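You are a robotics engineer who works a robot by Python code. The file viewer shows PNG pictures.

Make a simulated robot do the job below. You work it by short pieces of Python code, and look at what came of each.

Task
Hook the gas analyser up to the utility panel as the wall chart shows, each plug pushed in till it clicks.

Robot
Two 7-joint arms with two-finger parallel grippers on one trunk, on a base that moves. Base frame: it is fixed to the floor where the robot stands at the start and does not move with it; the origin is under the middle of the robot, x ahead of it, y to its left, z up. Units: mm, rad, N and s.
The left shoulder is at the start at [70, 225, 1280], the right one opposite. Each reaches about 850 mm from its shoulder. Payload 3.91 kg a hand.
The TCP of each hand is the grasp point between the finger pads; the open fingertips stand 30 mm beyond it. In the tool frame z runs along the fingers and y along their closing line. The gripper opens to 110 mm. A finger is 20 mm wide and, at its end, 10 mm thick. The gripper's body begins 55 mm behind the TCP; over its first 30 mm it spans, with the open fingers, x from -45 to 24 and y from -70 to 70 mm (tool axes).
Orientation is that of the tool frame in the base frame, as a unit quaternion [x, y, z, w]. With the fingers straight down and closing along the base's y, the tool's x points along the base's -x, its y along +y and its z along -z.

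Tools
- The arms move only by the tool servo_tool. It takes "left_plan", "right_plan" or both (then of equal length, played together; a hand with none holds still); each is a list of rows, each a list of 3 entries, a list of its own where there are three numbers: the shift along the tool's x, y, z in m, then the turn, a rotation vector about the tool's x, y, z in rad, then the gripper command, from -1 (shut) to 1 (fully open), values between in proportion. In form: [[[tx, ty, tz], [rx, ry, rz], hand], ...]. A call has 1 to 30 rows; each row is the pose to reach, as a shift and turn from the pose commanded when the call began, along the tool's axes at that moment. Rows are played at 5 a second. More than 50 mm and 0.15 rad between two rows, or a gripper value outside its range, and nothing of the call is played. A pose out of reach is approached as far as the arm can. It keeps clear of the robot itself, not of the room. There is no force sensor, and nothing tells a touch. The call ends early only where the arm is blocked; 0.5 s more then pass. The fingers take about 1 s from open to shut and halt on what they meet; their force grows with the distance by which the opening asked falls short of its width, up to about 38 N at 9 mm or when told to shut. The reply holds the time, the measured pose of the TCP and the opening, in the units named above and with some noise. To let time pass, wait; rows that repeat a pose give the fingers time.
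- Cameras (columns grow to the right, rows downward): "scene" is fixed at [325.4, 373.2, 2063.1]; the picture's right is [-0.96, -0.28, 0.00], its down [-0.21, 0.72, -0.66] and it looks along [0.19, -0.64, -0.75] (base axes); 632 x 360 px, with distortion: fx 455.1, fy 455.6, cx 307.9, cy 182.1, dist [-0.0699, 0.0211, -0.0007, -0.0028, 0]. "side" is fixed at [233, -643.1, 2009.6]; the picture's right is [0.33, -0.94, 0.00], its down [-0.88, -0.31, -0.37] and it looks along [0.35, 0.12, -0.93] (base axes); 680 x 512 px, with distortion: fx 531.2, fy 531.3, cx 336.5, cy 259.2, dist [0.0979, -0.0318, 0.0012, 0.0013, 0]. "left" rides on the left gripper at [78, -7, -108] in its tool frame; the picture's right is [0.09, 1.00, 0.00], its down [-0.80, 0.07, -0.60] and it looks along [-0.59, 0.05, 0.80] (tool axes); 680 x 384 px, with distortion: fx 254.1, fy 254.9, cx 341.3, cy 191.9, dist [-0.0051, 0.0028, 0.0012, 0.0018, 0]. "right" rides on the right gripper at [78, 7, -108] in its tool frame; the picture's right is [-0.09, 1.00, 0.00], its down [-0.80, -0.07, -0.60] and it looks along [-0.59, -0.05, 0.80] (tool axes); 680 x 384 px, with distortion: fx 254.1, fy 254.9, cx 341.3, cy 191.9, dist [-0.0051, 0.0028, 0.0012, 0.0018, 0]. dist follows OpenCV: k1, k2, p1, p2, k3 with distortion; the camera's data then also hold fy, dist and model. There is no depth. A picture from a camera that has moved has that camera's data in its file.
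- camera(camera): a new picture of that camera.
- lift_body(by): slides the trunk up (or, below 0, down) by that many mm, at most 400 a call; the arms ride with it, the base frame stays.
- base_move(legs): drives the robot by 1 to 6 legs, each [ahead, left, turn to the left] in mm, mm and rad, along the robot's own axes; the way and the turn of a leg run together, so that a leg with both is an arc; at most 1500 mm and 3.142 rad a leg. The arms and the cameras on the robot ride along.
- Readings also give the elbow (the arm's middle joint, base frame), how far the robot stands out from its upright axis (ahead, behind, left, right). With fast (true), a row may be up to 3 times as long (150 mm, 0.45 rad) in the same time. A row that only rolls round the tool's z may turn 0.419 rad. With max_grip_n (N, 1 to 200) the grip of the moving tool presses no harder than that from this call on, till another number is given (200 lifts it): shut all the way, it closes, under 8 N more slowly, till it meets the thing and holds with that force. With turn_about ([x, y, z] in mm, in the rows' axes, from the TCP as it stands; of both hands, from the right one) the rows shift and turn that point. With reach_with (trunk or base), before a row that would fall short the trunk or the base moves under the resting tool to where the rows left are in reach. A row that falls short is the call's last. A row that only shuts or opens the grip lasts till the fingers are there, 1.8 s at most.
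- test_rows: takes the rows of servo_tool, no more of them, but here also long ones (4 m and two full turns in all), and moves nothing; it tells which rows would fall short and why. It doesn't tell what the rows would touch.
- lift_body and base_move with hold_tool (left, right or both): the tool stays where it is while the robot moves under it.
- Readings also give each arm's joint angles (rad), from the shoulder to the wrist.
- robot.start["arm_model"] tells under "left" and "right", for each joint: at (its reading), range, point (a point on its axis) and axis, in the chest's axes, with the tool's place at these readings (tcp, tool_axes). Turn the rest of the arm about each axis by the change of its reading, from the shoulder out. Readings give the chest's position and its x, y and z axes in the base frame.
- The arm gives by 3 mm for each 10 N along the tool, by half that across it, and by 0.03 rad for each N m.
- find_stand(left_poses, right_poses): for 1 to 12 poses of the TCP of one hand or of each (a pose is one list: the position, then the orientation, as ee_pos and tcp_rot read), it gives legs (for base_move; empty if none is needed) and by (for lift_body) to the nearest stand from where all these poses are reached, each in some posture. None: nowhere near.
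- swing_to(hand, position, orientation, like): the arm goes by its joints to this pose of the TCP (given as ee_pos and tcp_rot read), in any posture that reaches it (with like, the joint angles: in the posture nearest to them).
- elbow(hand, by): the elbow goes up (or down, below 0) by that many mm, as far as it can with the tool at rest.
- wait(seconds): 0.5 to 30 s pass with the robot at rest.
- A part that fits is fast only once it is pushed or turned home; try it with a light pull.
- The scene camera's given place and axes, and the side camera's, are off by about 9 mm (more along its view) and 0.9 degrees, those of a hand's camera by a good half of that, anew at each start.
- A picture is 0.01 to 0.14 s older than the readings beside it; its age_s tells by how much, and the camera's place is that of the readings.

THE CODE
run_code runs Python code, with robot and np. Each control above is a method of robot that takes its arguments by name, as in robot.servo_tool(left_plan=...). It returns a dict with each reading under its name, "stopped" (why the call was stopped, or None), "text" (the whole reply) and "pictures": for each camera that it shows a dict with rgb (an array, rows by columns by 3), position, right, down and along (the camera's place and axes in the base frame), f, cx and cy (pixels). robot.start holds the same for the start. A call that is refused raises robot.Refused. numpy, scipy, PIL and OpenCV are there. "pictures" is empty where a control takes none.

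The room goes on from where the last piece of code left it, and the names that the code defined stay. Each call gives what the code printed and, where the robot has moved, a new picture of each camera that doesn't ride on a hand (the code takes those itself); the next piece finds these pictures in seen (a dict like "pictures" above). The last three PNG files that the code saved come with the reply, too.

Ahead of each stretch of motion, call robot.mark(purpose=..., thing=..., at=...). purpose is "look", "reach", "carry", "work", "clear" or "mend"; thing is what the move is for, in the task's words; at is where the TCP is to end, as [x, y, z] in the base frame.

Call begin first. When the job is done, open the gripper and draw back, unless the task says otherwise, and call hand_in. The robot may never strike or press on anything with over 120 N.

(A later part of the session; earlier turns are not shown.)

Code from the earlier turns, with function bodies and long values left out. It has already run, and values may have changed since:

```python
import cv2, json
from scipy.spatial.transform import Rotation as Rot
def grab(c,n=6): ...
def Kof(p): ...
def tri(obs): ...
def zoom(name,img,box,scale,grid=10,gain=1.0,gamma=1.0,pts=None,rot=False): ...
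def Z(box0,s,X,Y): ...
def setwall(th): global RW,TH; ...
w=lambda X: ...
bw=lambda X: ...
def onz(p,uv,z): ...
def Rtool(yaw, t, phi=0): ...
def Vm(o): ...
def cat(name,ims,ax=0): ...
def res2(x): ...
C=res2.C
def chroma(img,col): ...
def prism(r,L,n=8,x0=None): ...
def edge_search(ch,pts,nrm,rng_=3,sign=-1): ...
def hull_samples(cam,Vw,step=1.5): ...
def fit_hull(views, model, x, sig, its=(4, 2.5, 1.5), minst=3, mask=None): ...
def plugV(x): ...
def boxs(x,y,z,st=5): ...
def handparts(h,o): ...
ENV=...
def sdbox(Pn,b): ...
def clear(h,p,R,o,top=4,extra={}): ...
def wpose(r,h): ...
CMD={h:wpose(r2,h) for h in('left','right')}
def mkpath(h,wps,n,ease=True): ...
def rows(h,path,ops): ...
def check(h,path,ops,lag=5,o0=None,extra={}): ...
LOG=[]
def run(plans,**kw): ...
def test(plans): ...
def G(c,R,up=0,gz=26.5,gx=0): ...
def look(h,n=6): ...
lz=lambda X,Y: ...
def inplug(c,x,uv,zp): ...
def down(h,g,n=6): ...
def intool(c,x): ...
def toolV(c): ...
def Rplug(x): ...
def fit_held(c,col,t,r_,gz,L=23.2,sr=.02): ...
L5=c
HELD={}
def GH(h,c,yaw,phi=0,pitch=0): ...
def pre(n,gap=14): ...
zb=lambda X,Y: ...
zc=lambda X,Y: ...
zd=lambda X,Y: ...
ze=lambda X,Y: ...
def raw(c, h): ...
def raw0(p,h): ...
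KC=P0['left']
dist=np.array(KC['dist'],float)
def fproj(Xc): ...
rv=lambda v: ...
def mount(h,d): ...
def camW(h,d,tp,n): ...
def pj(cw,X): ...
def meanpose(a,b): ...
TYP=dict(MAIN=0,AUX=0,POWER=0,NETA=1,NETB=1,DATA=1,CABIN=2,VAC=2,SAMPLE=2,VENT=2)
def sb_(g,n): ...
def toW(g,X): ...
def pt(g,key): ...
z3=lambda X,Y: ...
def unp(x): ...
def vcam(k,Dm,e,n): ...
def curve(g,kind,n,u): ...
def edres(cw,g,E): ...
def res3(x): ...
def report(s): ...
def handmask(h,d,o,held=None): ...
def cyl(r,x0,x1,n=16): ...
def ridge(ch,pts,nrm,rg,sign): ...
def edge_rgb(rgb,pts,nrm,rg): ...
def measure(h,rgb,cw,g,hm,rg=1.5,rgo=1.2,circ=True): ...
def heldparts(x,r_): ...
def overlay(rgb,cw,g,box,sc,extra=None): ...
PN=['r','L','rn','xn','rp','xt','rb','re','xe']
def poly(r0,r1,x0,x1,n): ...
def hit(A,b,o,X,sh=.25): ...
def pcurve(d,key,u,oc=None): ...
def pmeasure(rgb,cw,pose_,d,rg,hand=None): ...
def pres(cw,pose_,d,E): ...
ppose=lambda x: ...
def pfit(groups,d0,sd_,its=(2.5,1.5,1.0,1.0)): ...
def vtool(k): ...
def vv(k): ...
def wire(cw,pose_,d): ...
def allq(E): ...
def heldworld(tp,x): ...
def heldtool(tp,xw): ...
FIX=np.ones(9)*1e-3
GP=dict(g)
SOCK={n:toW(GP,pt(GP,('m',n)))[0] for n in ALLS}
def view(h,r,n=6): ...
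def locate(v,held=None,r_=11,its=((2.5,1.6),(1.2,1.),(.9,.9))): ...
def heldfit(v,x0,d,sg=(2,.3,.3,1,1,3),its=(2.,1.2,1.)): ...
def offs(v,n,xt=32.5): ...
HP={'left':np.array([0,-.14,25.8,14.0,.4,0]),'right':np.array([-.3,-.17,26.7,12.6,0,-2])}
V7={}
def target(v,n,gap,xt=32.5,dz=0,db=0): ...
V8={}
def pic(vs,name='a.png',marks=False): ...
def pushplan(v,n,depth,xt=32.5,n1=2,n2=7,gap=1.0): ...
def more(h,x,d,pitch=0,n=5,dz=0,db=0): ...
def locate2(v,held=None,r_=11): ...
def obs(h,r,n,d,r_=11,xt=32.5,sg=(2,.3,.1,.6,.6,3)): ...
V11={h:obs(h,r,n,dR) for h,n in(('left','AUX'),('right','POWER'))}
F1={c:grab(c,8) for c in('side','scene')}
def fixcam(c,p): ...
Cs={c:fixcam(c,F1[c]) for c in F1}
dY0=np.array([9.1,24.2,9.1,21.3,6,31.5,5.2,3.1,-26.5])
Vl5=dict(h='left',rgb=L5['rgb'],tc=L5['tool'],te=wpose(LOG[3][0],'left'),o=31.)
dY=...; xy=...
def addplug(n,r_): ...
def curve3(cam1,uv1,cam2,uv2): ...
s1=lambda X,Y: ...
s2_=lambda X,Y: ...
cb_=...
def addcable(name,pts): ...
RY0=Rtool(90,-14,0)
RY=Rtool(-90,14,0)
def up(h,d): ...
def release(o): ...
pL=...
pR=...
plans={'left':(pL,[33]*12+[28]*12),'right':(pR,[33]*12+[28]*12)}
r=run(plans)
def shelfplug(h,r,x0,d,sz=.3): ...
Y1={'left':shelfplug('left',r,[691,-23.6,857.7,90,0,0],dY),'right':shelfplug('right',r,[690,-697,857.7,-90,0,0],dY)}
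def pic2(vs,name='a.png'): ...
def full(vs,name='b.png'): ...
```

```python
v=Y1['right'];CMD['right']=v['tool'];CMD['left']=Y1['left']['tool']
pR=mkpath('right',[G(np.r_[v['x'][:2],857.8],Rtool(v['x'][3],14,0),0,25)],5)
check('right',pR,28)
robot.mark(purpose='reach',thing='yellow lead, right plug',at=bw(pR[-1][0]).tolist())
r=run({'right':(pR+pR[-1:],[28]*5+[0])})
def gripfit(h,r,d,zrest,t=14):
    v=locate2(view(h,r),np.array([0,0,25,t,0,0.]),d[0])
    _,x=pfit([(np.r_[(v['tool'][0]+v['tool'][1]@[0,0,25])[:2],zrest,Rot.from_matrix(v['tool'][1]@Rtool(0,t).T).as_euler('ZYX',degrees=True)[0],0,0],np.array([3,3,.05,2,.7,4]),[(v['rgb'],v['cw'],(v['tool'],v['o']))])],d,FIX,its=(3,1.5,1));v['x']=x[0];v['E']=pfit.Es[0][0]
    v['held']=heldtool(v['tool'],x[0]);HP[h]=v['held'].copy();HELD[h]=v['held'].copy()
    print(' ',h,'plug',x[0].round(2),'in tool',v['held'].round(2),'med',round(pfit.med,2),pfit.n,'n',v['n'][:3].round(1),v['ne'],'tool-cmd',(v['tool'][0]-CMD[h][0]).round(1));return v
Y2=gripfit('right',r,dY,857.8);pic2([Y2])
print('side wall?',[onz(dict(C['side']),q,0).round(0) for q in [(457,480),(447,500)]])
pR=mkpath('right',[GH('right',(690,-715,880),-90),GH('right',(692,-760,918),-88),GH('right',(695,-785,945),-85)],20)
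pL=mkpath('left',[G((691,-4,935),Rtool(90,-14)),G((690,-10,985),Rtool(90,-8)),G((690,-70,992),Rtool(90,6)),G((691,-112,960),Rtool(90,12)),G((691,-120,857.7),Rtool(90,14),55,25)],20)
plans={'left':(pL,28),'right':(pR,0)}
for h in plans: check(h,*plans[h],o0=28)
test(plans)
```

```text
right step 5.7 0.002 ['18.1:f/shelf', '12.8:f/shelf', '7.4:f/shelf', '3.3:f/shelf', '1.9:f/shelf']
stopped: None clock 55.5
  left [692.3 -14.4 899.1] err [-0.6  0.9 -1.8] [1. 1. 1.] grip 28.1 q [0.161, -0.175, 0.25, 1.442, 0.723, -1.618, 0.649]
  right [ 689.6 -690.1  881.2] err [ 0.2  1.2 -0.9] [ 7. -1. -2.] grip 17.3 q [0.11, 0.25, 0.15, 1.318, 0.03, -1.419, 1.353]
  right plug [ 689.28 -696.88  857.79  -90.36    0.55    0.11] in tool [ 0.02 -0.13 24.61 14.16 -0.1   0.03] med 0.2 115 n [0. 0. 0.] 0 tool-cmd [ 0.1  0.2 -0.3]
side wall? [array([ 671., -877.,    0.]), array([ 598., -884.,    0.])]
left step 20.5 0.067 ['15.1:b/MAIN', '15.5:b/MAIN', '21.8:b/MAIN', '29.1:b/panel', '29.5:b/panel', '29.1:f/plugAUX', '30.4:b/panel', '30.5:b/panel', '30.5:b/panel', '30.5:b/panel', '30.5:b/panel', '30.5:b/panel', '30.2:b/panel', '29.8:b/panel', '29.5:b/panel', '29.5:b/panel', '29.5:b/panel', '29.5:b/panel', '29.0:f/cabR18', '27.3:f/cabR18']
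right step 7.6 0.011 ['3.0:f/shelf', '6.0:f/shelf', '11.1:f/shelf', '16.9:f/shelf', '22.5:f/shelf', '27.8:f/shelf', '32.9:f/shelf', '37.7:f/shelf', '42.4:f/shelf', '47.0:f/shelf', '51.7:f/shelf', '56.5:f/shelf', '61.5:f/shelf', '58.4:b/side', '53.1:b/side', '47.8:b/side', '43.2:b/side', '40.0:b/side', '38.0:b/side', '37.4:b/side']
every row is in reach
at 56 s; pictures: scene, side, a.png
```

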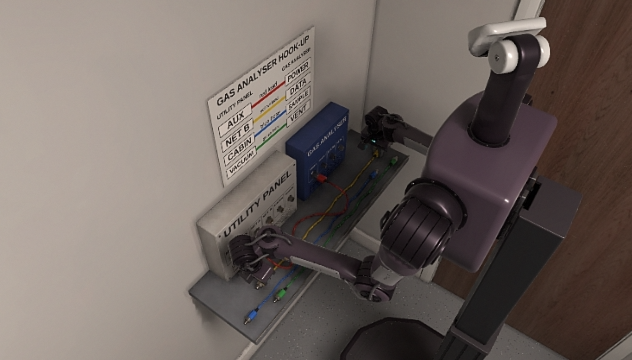

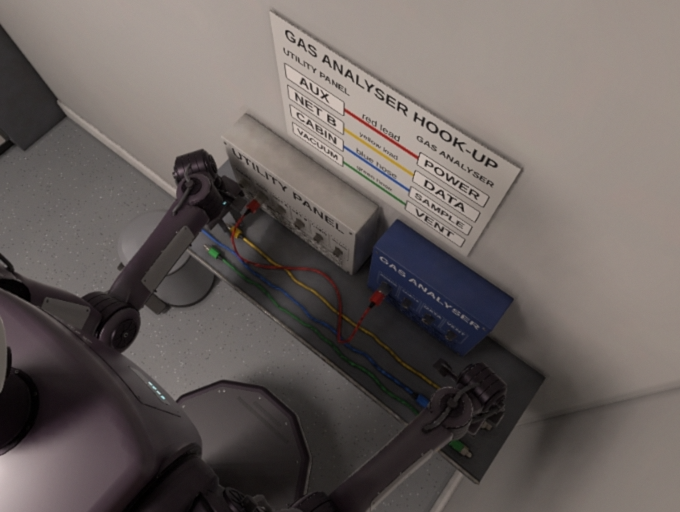

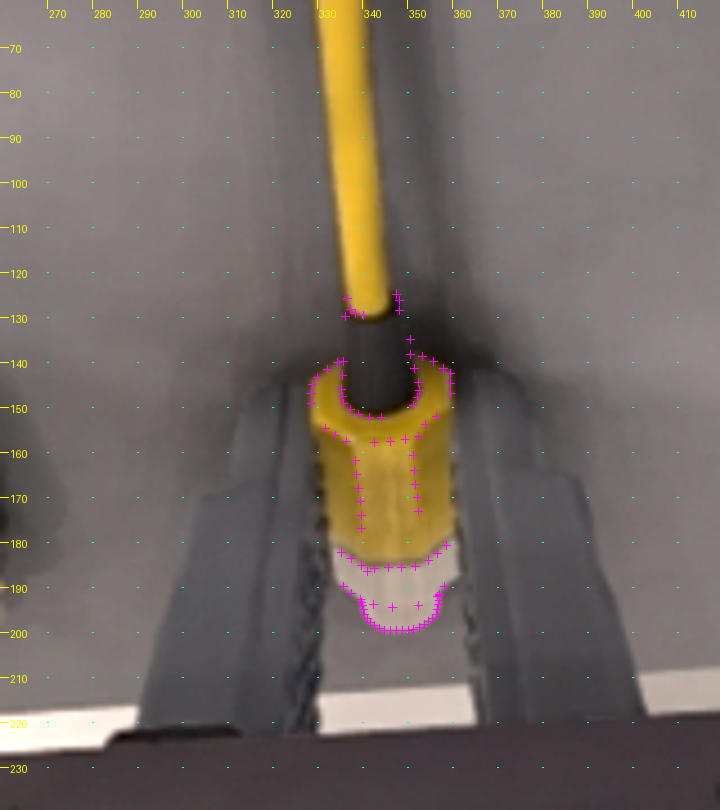

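```python
robot.mark(purpose='carry',thing='yellow lead, out from under the red lead',at=bw(pR[-1][0]).tolist())
r=run(plans)
vL=locate2(view('left',r));print(vL['n'],vL['ne'])
def blob(v,col,zr,thr=35,k=5):
    m=(chroma(v['rgb'],col)>thr).astype(np.uint8)
    if col=='yel': m&=(v['rgb'][...,1]>0.6*v['rgb'][...,0]).astype(np.uint8)
    dt=cv2.distanceTransform(m,cv2.DIST_L2,5);y,x=np.unravel_index(np.argmax(dt),dt.shape);ys,xs=np.nonzero(dt>.8*dt.max());keep=np.hypot(xs-x,ys-y)<30;u=(xs[keep].mean(),ys[keep].mean())
    n_=cv2.undistortPoints(np.array([[u]],float),Kof(KC),dist)[0,0];d=v['cw'][1]@np.r_[n_,1];return v['cw'][0]+d*(zr-v['cw'][0][2])/d[2]
print(blob(vL,'yel',857.8))
zoom('a.png',vL['rgb'],(100,0,600,260),3,grid=20,gain=1.6,gamma=.8)
zoom('b.png',seen['side']['rgb'] if False else robot.camera(camera='side')['pictures']['side']['rgb'],(170,180,540,480),4,grid=0,gain=1.6,gamma=.8)
```

```text
stopped: None clock 60.6
  left [ 688.5 -136.2  936.1] err [-2.5  3.1  0.8] [-5.  1. -1.] grip 28.1 q [0.274, 0.178, -0.742, 1.478, 0.709, -1.77, 1.557]
  right [ 695.4 -779.6  968.1] err [ 0.8 -0.6 -0.8] [ 8. -3. -1.] grip 17.3 q [0.19, 0.307, 0.389, 1.391, -0.099, -1.559, 1.129]
[ 1.426 -1.29  -0.012  0.     0.    -0.   ] 52
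[ 683.183 -120.101  857.8  ]
at 61 s; pictures: scene, side, a.png, b.png
```

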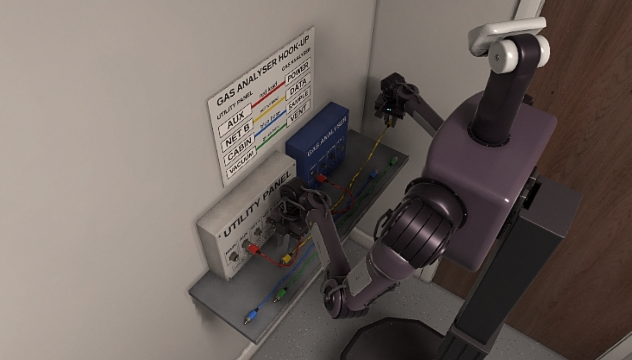

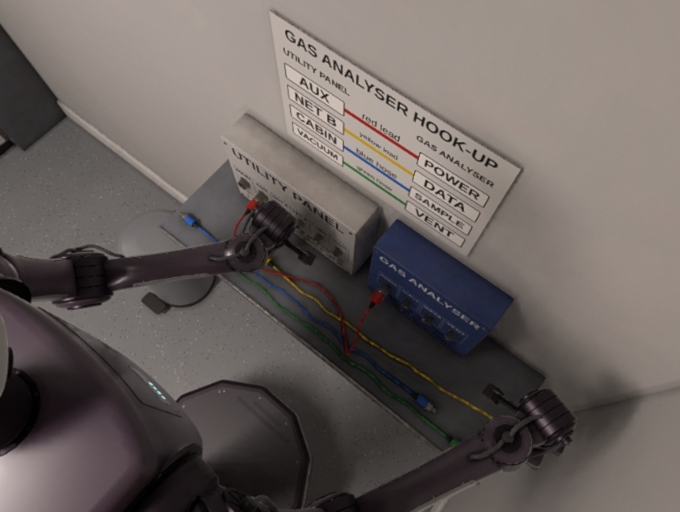

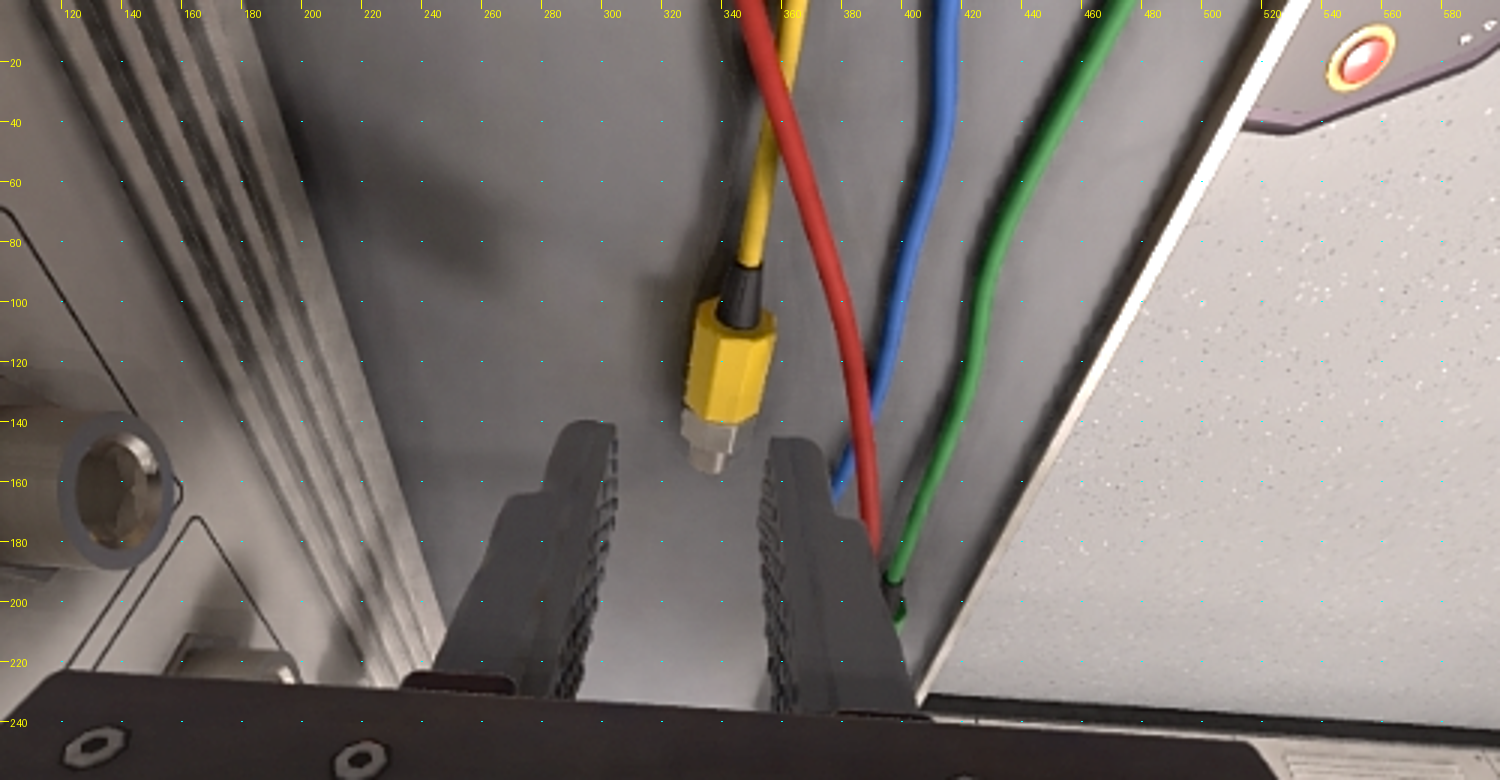

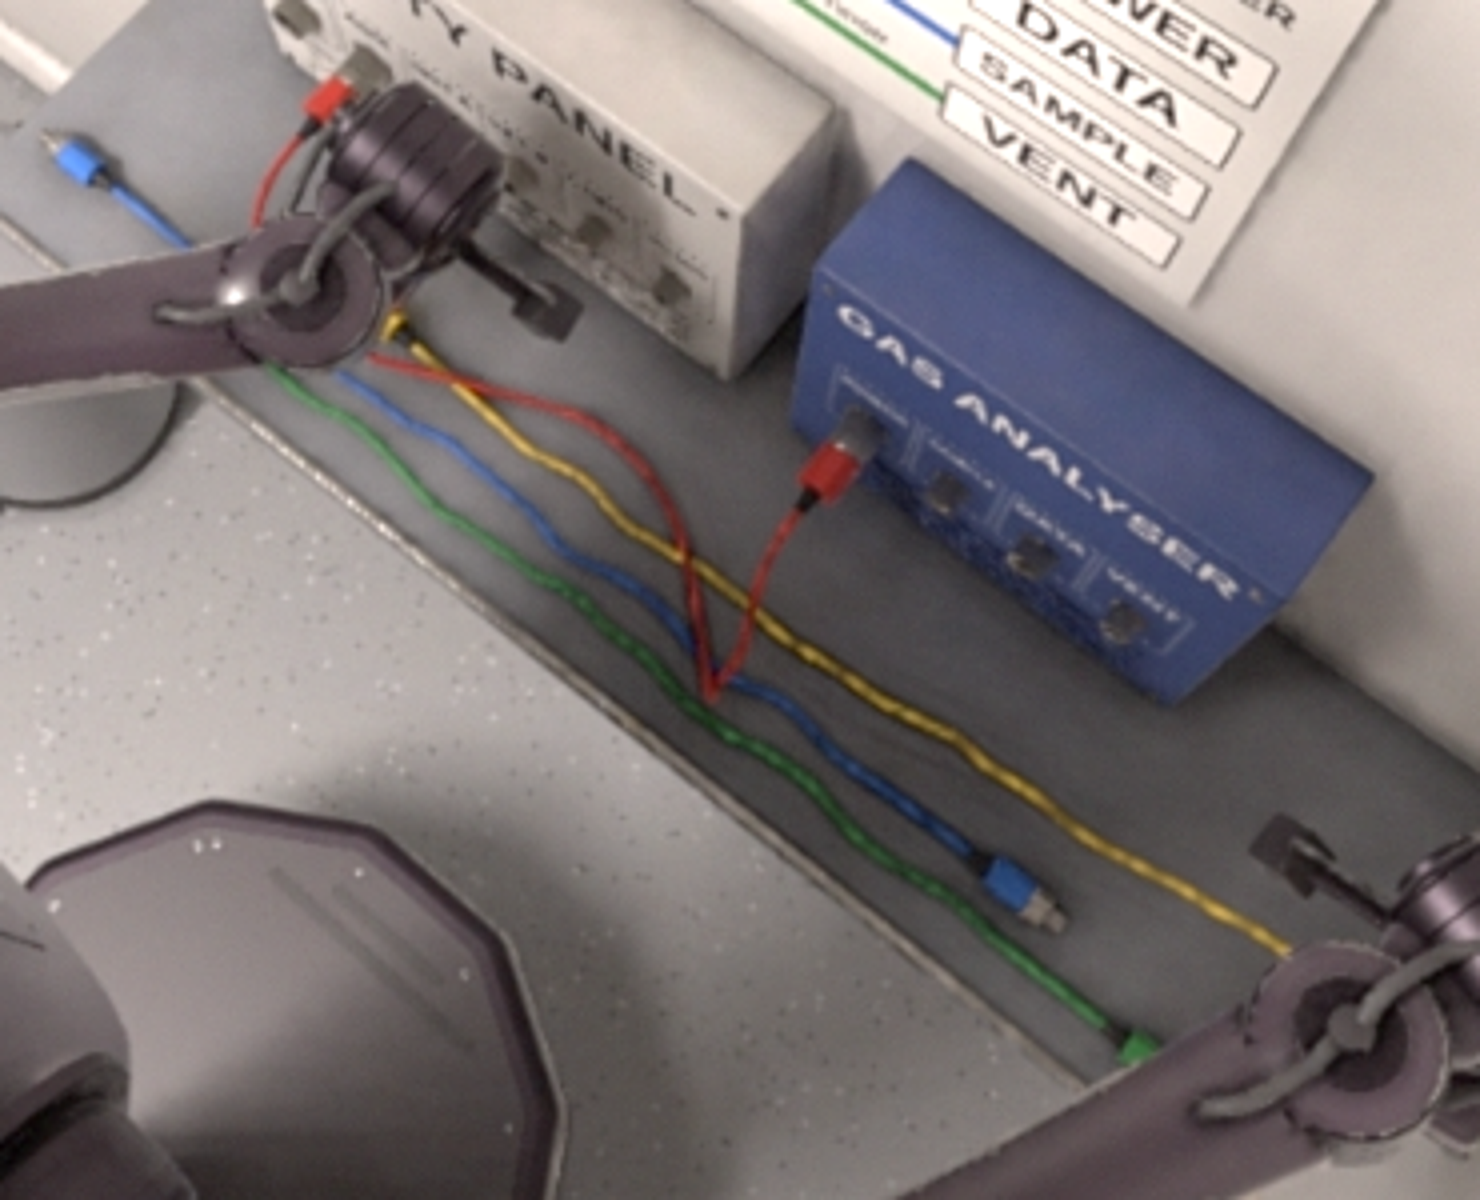

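```python
Y3=shelfplug('left',r,[683.2,-120,857.8,85,0,0],dY)
def camdict(v):
    c=dict(KC);c['position']=bw(v['cw'][0]);c['right'],c['down'],c['along']=(RW@v['cw'][1]).T;return c
zz=lambda X,Y:Z((100,0),3,X,Y);zs=lambda X,Y:Z((170,180),4,X,Y)
sc_=grab('scene',6)
print(curve3(camdict(Y3),[zz(*q) for q in[(755,20),(785,130),(820,230),(845,320),(860,420),(868,500)]],camdict(Y1['left']),[(440/1.,0),(452,40),(448,75)]).round(0) if False else '')
# red lead's distance from its width in the picture
ch=chroma(Y3['rgb'],'red')-np.clip(Y3['rgb'][...,1].astype(float)-Y3['rgb'][...,2],0,None)*1.5
for yv in(10,70,90,110,130,150,170):
    row=ch[yv-1:yv+2,330:400].mean(0);pk=row.max();wd=np.clip(row/(.5*pk),0,1)[row>.25*pk];xs=np.nonzero(row>.5*pk)[0]
    fine=np.interp(np.arange(0,69,.05),np.arange(70),row);k=np.nonzero(fine>.5*pk)[0];wdt=len(k)*.05;u=330+k.mean()*.05
    n_=np.array([(u-KC['cx'])/KC['f'],(yv-KC['cy'])/KC['fy'],1]);print(yv,round(wdt,1),[(Y3['cw'][0]+Y3['cw'][1]@n_*(dd*254/wdt)).round(0) for dd in(5,5.5)])
pic2([Y3])
```

```text
left plug [ 683.02 -124.74  857.24   85.66   -0.26   -0.29] in tool [ 5.6  7.5 79.  13.4 -4.3 -0.4] med 0.18 158 n [ 1.4 -1.3 -0. ] 52 tool-cmd [-0.4  1.4 -0.1]

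10 8.8 [array([ 684., -190.,  848.]), array([ 683., -186.,  831.])]
70 8.0 [array([ 669., -163.,  858.]), array([ 667., -156.,  842.])]
90 7.5 [array([ 662., -150.,  858.]), array([ 660., -141.,  841.])]
110 7.1 [array([ 656., -136.,  859.]), array([ 653., -127.,  843.])]
130 6.6 [array([ 649., -119.,  857.]), array([ 645., -107.,  841.])]
150 6.5 [array([ 646., -107.,  867.]), array([641., -95., 851.])]
170 6.6 [array([ 645., -101.,  882.]), array([640., -87., 868.])]
at 61 s; pictures: a.png
```

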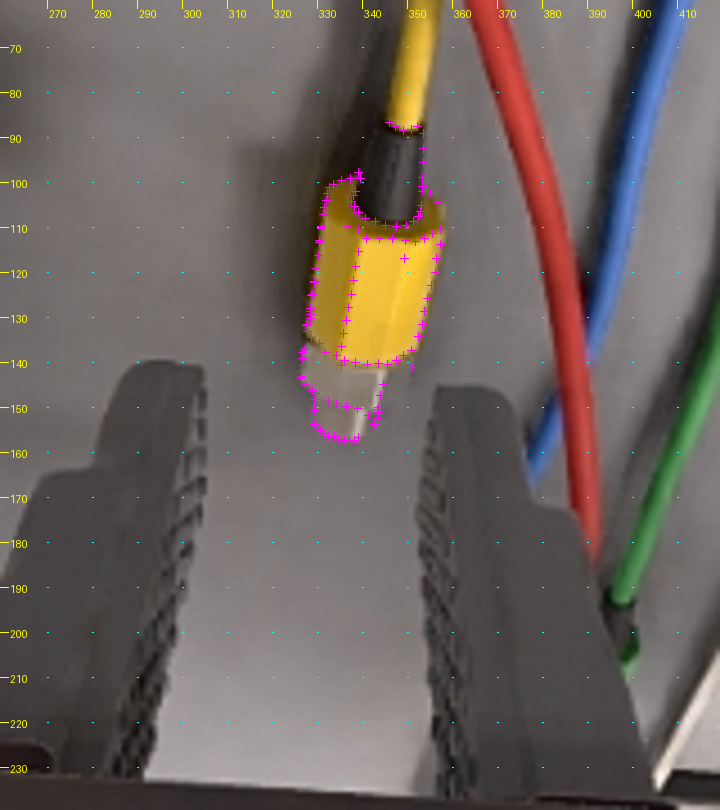

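```python
CMD['left']=Y3['tool'];cY=np.r_[Y3['x'][:2]+[.4,0],857.9];RY=Rtool(86.5,14,0)
pL=mkpath('left',[G(cY,RY,22,25),G(cY,RY,0,25)],9)
for k in [k for k in ENV if k.startswith('cabR')]: del ENV[k]
addcable('cabR',list(cb_[:4])+[(645,-85,905),(648,-112,882)])
check('left',pL,25)
robot.mark(purpose='reach',thing='yellow lead, left plug',at=bw(pL[-1][0]).tolist())
r=run({'left':(pL+pL[-1:],[25]*9+[0])})
Y4=gripfit('left',r,dY,857.8);pic2([Y4])
```

```text
left step 9.2 0.021 ['26.0:f/cabR16', '22.2:f/cabR16', '15.1:f/cabR17', '10.1:f/cabR17', '9.4:f/cabR17', '10.9:f/cabR17', '7.3:f/shelf', '3.4:f/shelf', '2.0:f/shelf']
stopped: None clock 63.4
  left [ 682.8 -130.   882.3] err [-0.3  0.7  0.1] [6. 1. 1.] grip 17.8 q [0.202, 0.117, -0.672, 1.356, 0.67, -1.587, 1.492]
  right [ 695.4 -779.6  968.1] err [ 0.8 -0.6 -0.8] [ 6. -2. -2.] grip 17.3 q [0.19, 0.307, 0.389, 1.391, -0.099, -1.559, 1.129]
  left plug [ 683.   -124.94  857.79   85.72   -0.17   -0.42] in tool [ 0.91 -0.1  24.86 14.1  -0.81 -0.53] med 0.17 102 n [-0.1 -0.1 -0.2] 5 tool-cmd [-0.4  0.6 -0. ]
at 63 s; pictures: scene, side, a.png
```

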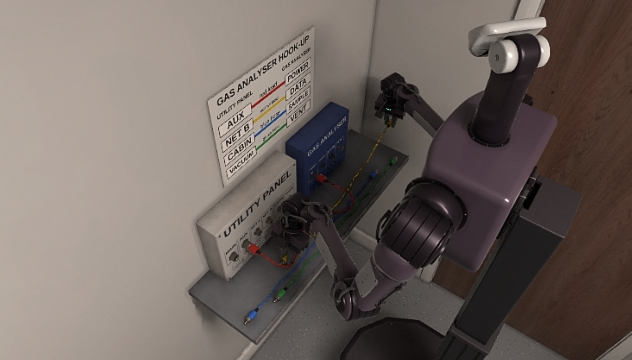

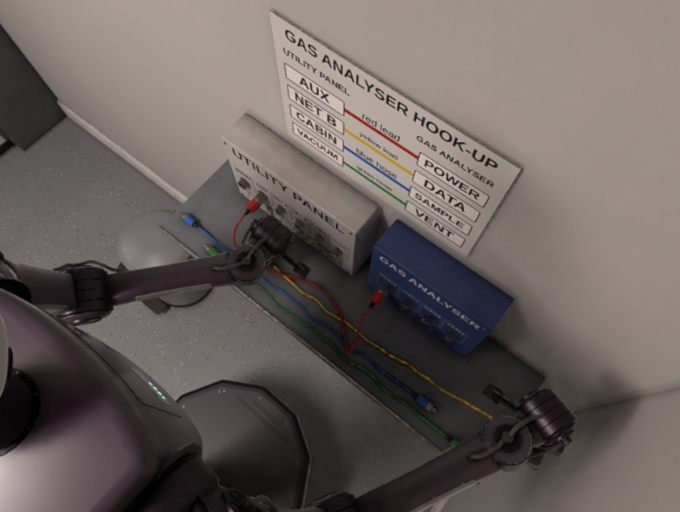

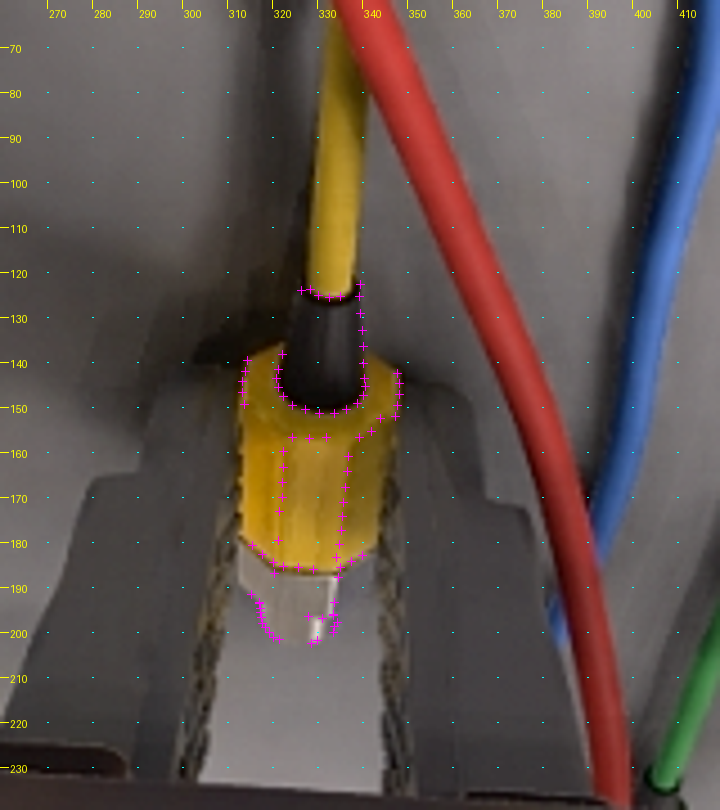

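```python
CMD['left']=Y4['tool']
def GT(h,n,gap,dz=0):
    v=dict(held=HP[h]);return target(v,n,gap,dz=dz)
pL=mkpath('left',[GH('left',(688,-124,890),84),GH('left',(696,-130,935),58),GH('left',(706,-152,951),14),GT('left','NETB',7,.5)],21)
pR=mkpath('right',[GH('right',(695,-700,965),-70),GH('right',(697,-590,962),-35),GH('right',(706,-520,953),-7),GT('right','DATA',7,.5)],21)
plans={'left':(pL,0),'right':(pR,0)}
for h in plans: check(h,*plans[h],o0=18)
test(plans)
robot.mark(purpose='carry',thing='yellow lead plugs to NET B and DATA',at=bw(pL[-1][0]).tolist())
r=run(plans)
Y5={h:obs(h,r,n,dY,9.2) for h,n in(('left','NETB'),('right','DATA'))}
pic(Y5.values(),marks=True);full(Y5.values())
```

```text
left step 14.0 0.104 ['5.1:f/shelf', '14.3:f/shelf', '17.6:f/cabR17', '21.0:f/cabR17', '27.3:f/cabR16', '29.0:b/panel', '29.0:b/panel', '29.6:b/panel', '30.5:b/panel', '32.2:b/panel', '34.5:b/panel', '37.4:b/panel', '40.7:b/panel', '43.5:f/NETB', '43.1:f/NETB', '42.4:f/NETB', '40.6:f/NETB', '35.8:f/NETB', '31.4:f/NETB', '28.5:f/NETB', '27.5:f/NETB']
right step 20.2 0.102 ['40.6:b/side', '50.2:b/side', '65.9:b/side', '73.1:b/ana', '59.4:b/ana', '52.5:b/ana', '49.2:b/ana', '43.3:b/ana', '35.1:b/ana', '34.8:b/ana', '37.8:b/ana', '41.1:b/ana', '44.6:b/ana', '47.0:f/VENT', '47.7:f/VENT', '47.8:f/DATA', '45.3:f/DATA', '42.9:f/DATA', '35.8:f/DATA', '30.3:f/DATA', '28.5:f/DATA']
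every row is in reach
stopped: None clock 68.2
  left [ 717.8 -159.6  973.3] err [-1.2 -0.2 -0.1] [-2. -8.  3.] grip 17.8 q [0.073, 0.08, -0.389, 1.717, 0.024, -1.518, 0.407]
  right [ 721.3 -504.3  974.5] err [3.6 1.  1.6] [ 1.  1. -3.] grip 17.4 q [0.065, 0.0, 0.18, 1.709, -0.735, -1.515, 0.546]
  left NETB: tip-mouth [-7.48  0.17  1.06] yaw/pitch/roll [ 0.85 -0.58 -0.18] held [ 0.55 -0.12 24.86 14.   -0.09  0.04] n [0.4 0.4 0. ] 172 med 0.24 tool-cmd [-1.  -0.2  0.1]
  right DATA: tip-mouth [-5.58 -0.35  3.34] yaw/pitch/roll [-0.5  -0.55  0.03] held [ 0.42 -0.17 24.63 13.55 -0.3  -0.12] n [ 1.6 -0.9 -1.1] 118 med 0.2 tool-cmd [ 1.8 -0.1  2.6]
at 68 s; pictures: scene, side, a.png, b.png
```

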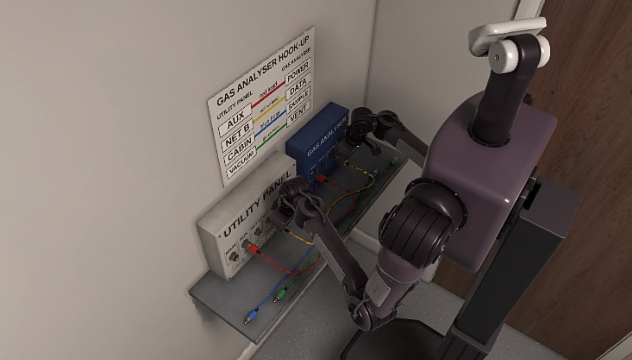

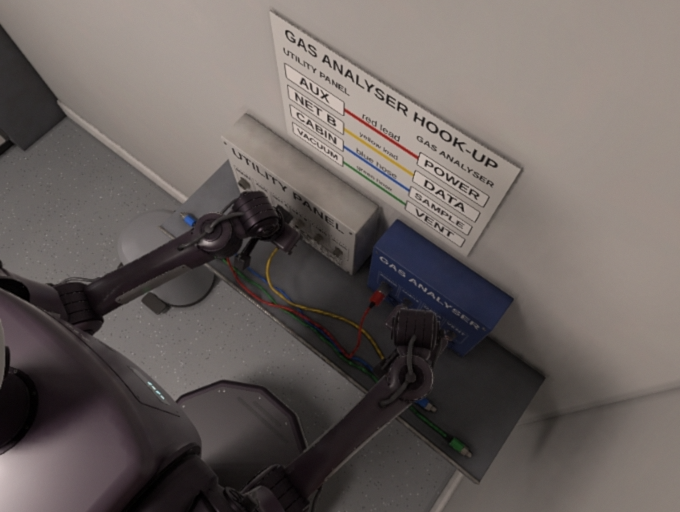

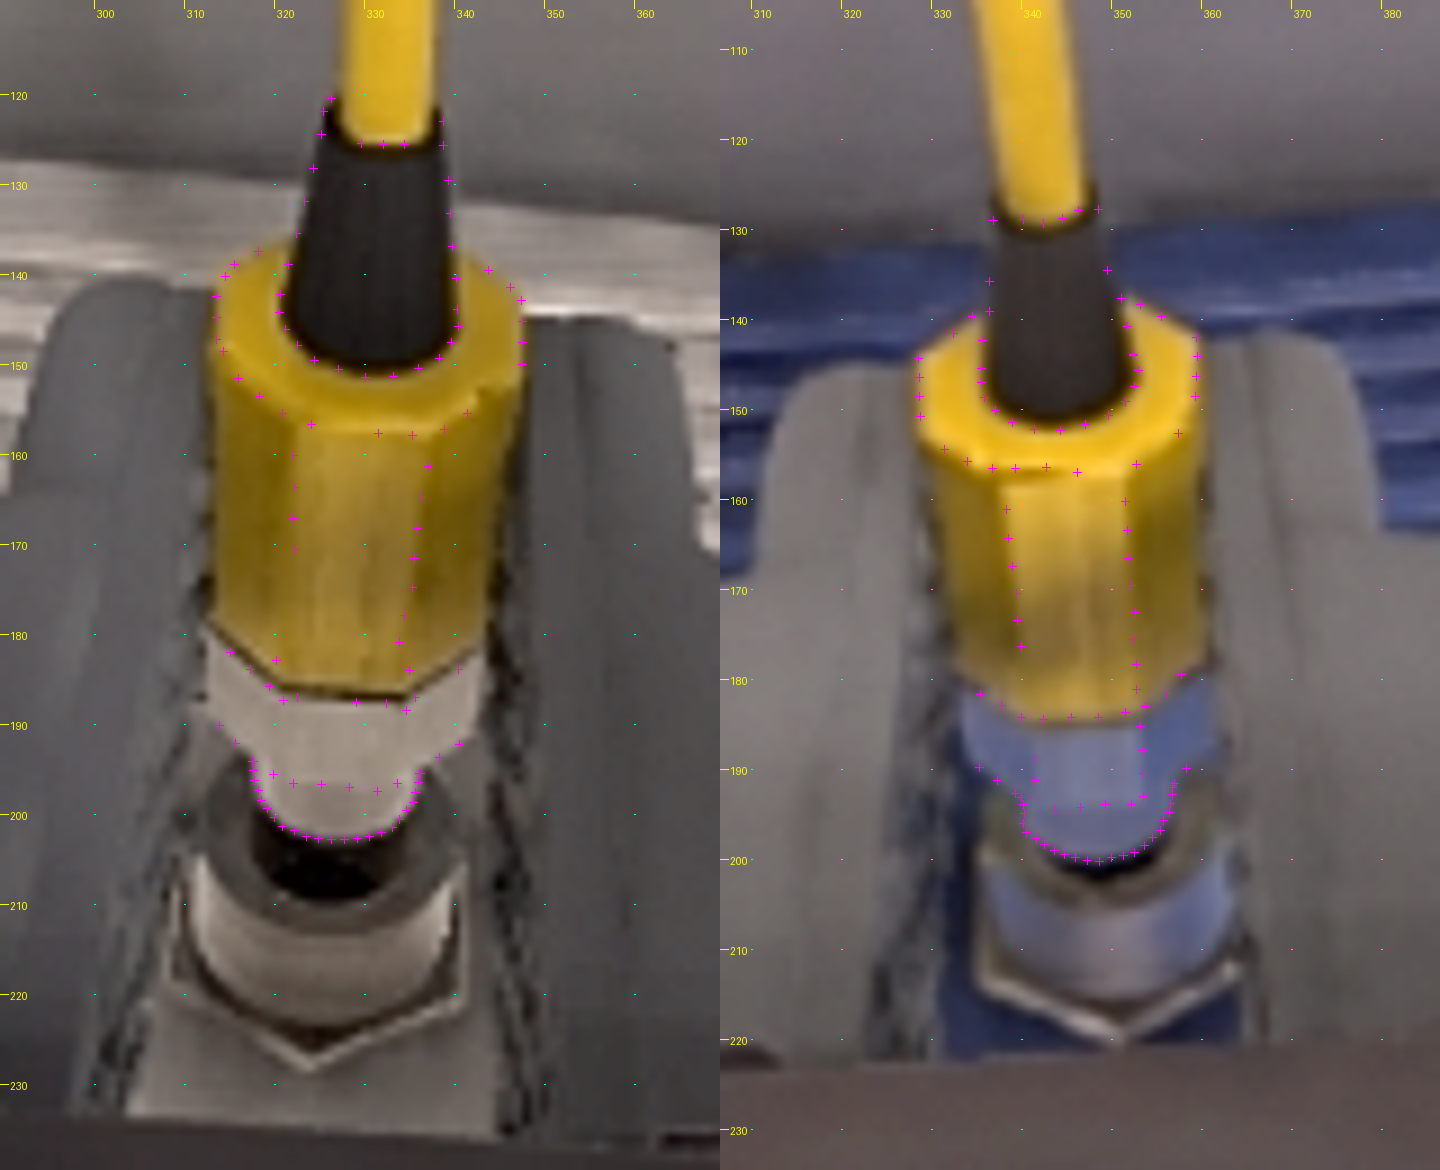

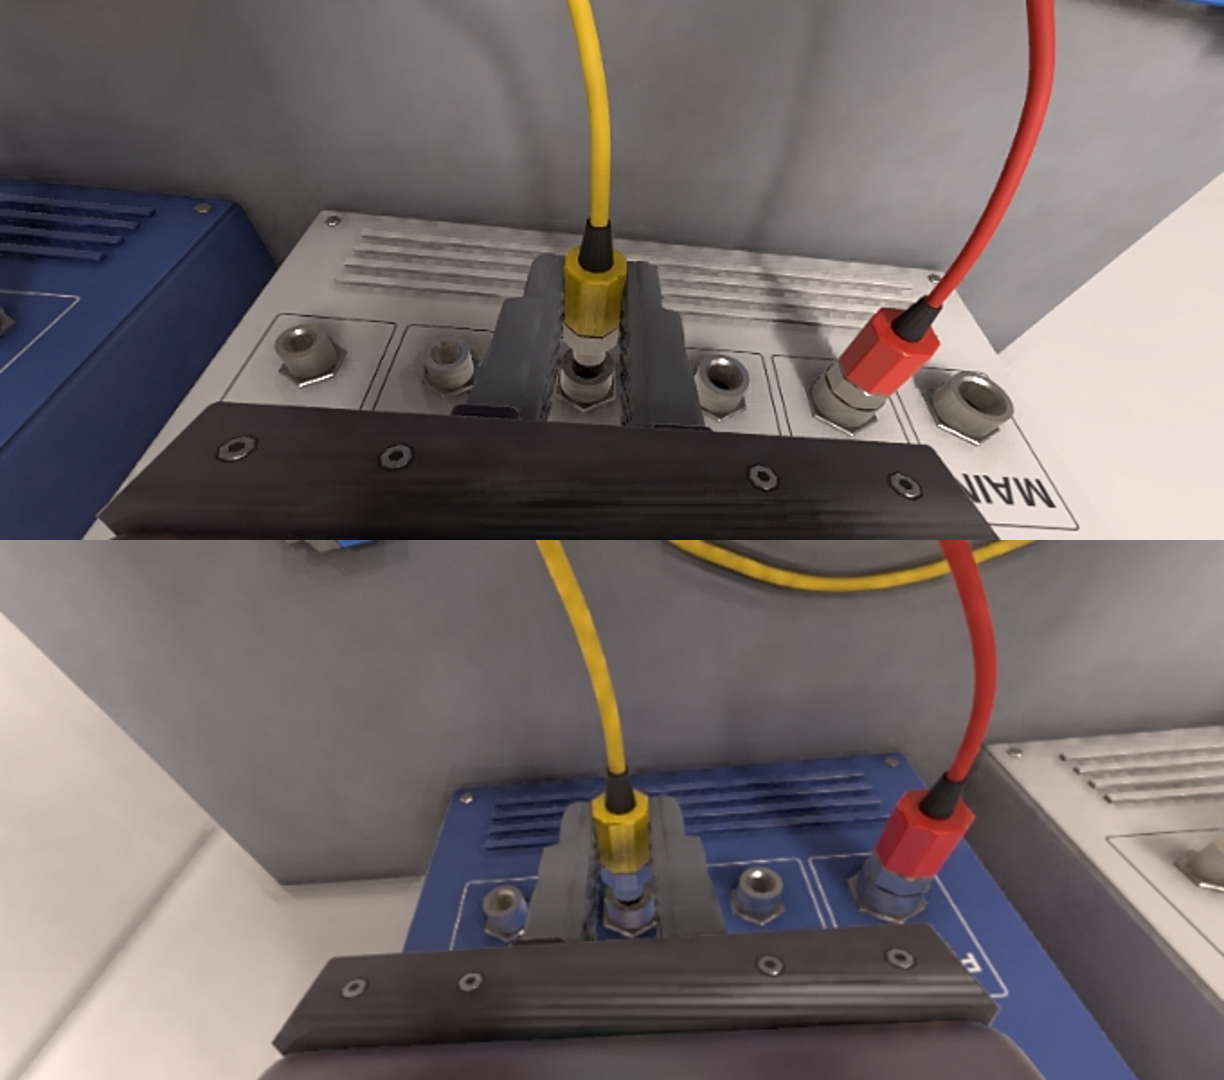

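```python
for h in Y5:
    v=dict(Y5[h]);print(h,'free depth',heldfit(v,HP[h],dY,sg=(3,.3,3,.6,.6,3)).round(2))
def close_in(Vs,ns,gap=2,n=3):
    plans={}
    for h in Vs:
        CMD[h]=Vs[h]['tool'];plans[h]=(mkpath(h,[target(Vs[h],ns[h],gap)],n,ease=False),0)
    return plans
NS={'left':'NETB','right':'DATA'}
plans=close_in(Y5,NS)
robot.mark(purpose='carry',thing='yellow lead plugs to NET B and DATA',at=bw(plans['left'][0][-1][0]).tolist())
r=run(plans)
Y6={h:obs(h,r,n,dY,9.2) for h,n in NS.items()}
pic(Y6.values())
```

```text
left free depth [ 0.67 -0.11 24.66 14.07 -0.08 -0.09]
right free depth [-0.5  -0.21 26.09 12.96 -0.29 -0.11]
stopped: None clock 69.2
  left [ 723.1 -158.9  973.8] err [-0.7  0.4  1. ] [-0.  4. -2.] grip 17.8 q [0.091, 0.061, -0.37, 1.695, 0.007, -1.531, 0.384]
  right [ 725.  -503.8  971.4] err [ 1.6  1.5 -1.2] [-2.  1. -0.] grip 17.4 q [0.08, 0.01, 0.169, 1.681, -0.731, -1.513, 0.543]
  left NETB: tip-mouth [-2.71  0.13  0.89] yaw/pitch/roll [-0.06  0.28 -0.04] held [ 0.57 -0.14 24.86 14.01 -0.02  0.02] n [-0.   0.1 -0.3] 198 med 0.23 tool-cmd [-0.6  0.2  1.1]
  right DATA: tip-mouth [-2.18  0.24 -0.73] yaw/pitch/roll [-0.   -0.   -0.52] held [ 0.42 -0.19 24.63 13.53 -0.34 -0.39] n [ 1.6 -1.6 -0.7] 123 med 0.16 tool-cmd [-0.2  0.3 -0.7]
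at 69 s; pictures: scene, side, a.png
```

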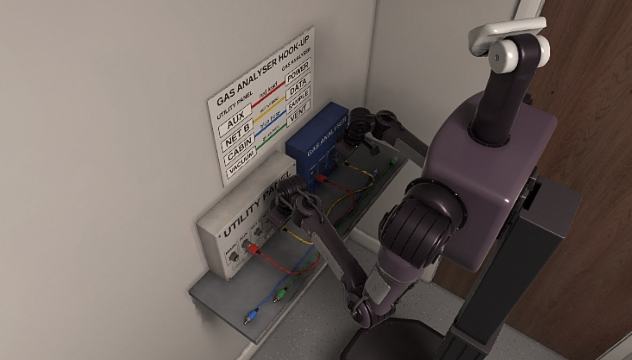

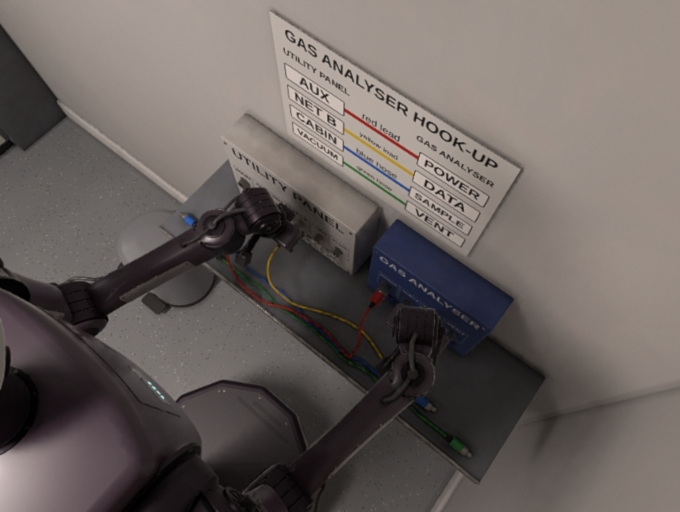

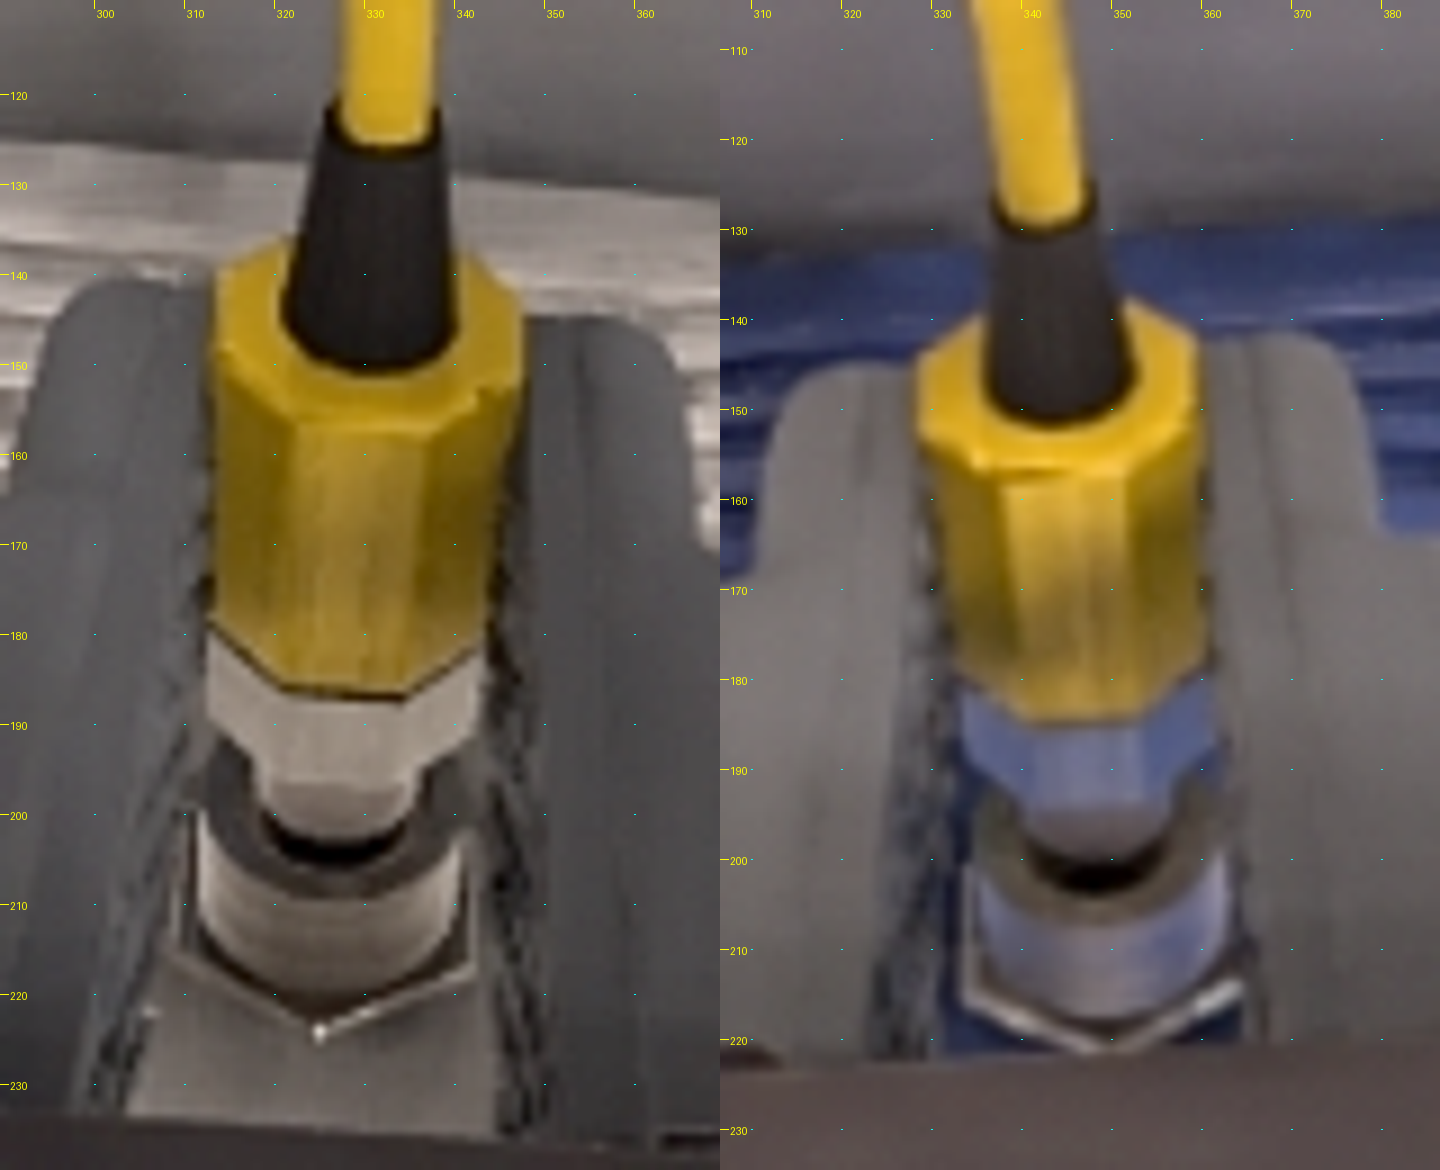

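```python
def homeplan(v,n,depth=20.2,pitch=1.2):
    h=v['h'];CMD[h]=v['tool'];a=target(v,n,.5);b=target(v,n,-7)
    pp=mkpath(h,[a],2,ease=False)+[(a[0]+(b[0]-a[0])*s_,a[1]) for s_ in(.33,.67,1)]
    sv=CMD[h];CMD[h]=pp[-1];pp+=more(h,v['held'],depth-7,pitch,n=6);CMD[h]=sv;return pp
plans={h:(homeplan(Y6[h],n),0) for h,n in NS.items()}
robot.mark(purpose='work',thing='yellow lead plugs into NET B and DATA',at=bw(plans['left'][0][-1][0]).tolist())
r=run(plans);print(w(r['chest position']).round(1))
Y7={h:obs(h,r,n,dY,9.2) for h,n in NS.items()}
pic(Y7.values())
```

```text
stopped: None clock 71.6
  left [ 736.5 -158.2  972.8] err [-9.   1.1  0.6] [ 7. 18. -5.] grip 17.8 q [0.147, 0.045, -0.361, 1.613, 0.002, -1.51, 0.372]
  right [ 735.  -505.1  972.5] err [-10.1   0.2   0.6] [ 4. 18.  6.] grip 17.1 q [0.14, 0.023, 0.161, 1.606, -0.717, -1.496, 0.532]
[ 220.3 -256.7 1409.2]
  left NETB: tip-mouth [10.2  -0.16 -0.18] yaw/pitch/roll [-0.61 -0.06  0.14] held [ 0.97 -0.18 24.87 14.05 -0.23 -0.15] n [ 0.2 -0.2  0.1] 203 med 0.2 tool-cmd [-9.2  0.2  0.5]
  right DATA: tip-mouth [9.53 0.19 0.12] yaw/pitch/roll [ 0.57  0.46 -0.11] held [ 0.52 -0.17 24.63 14.25 -0.11 -0.35] n [ 0.6 -1.4 -0.8] 123 med 0.24 tool-cmd [-10.2  -0.3   1. ]
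at 72 s; pictures: scene, side, a.png
```

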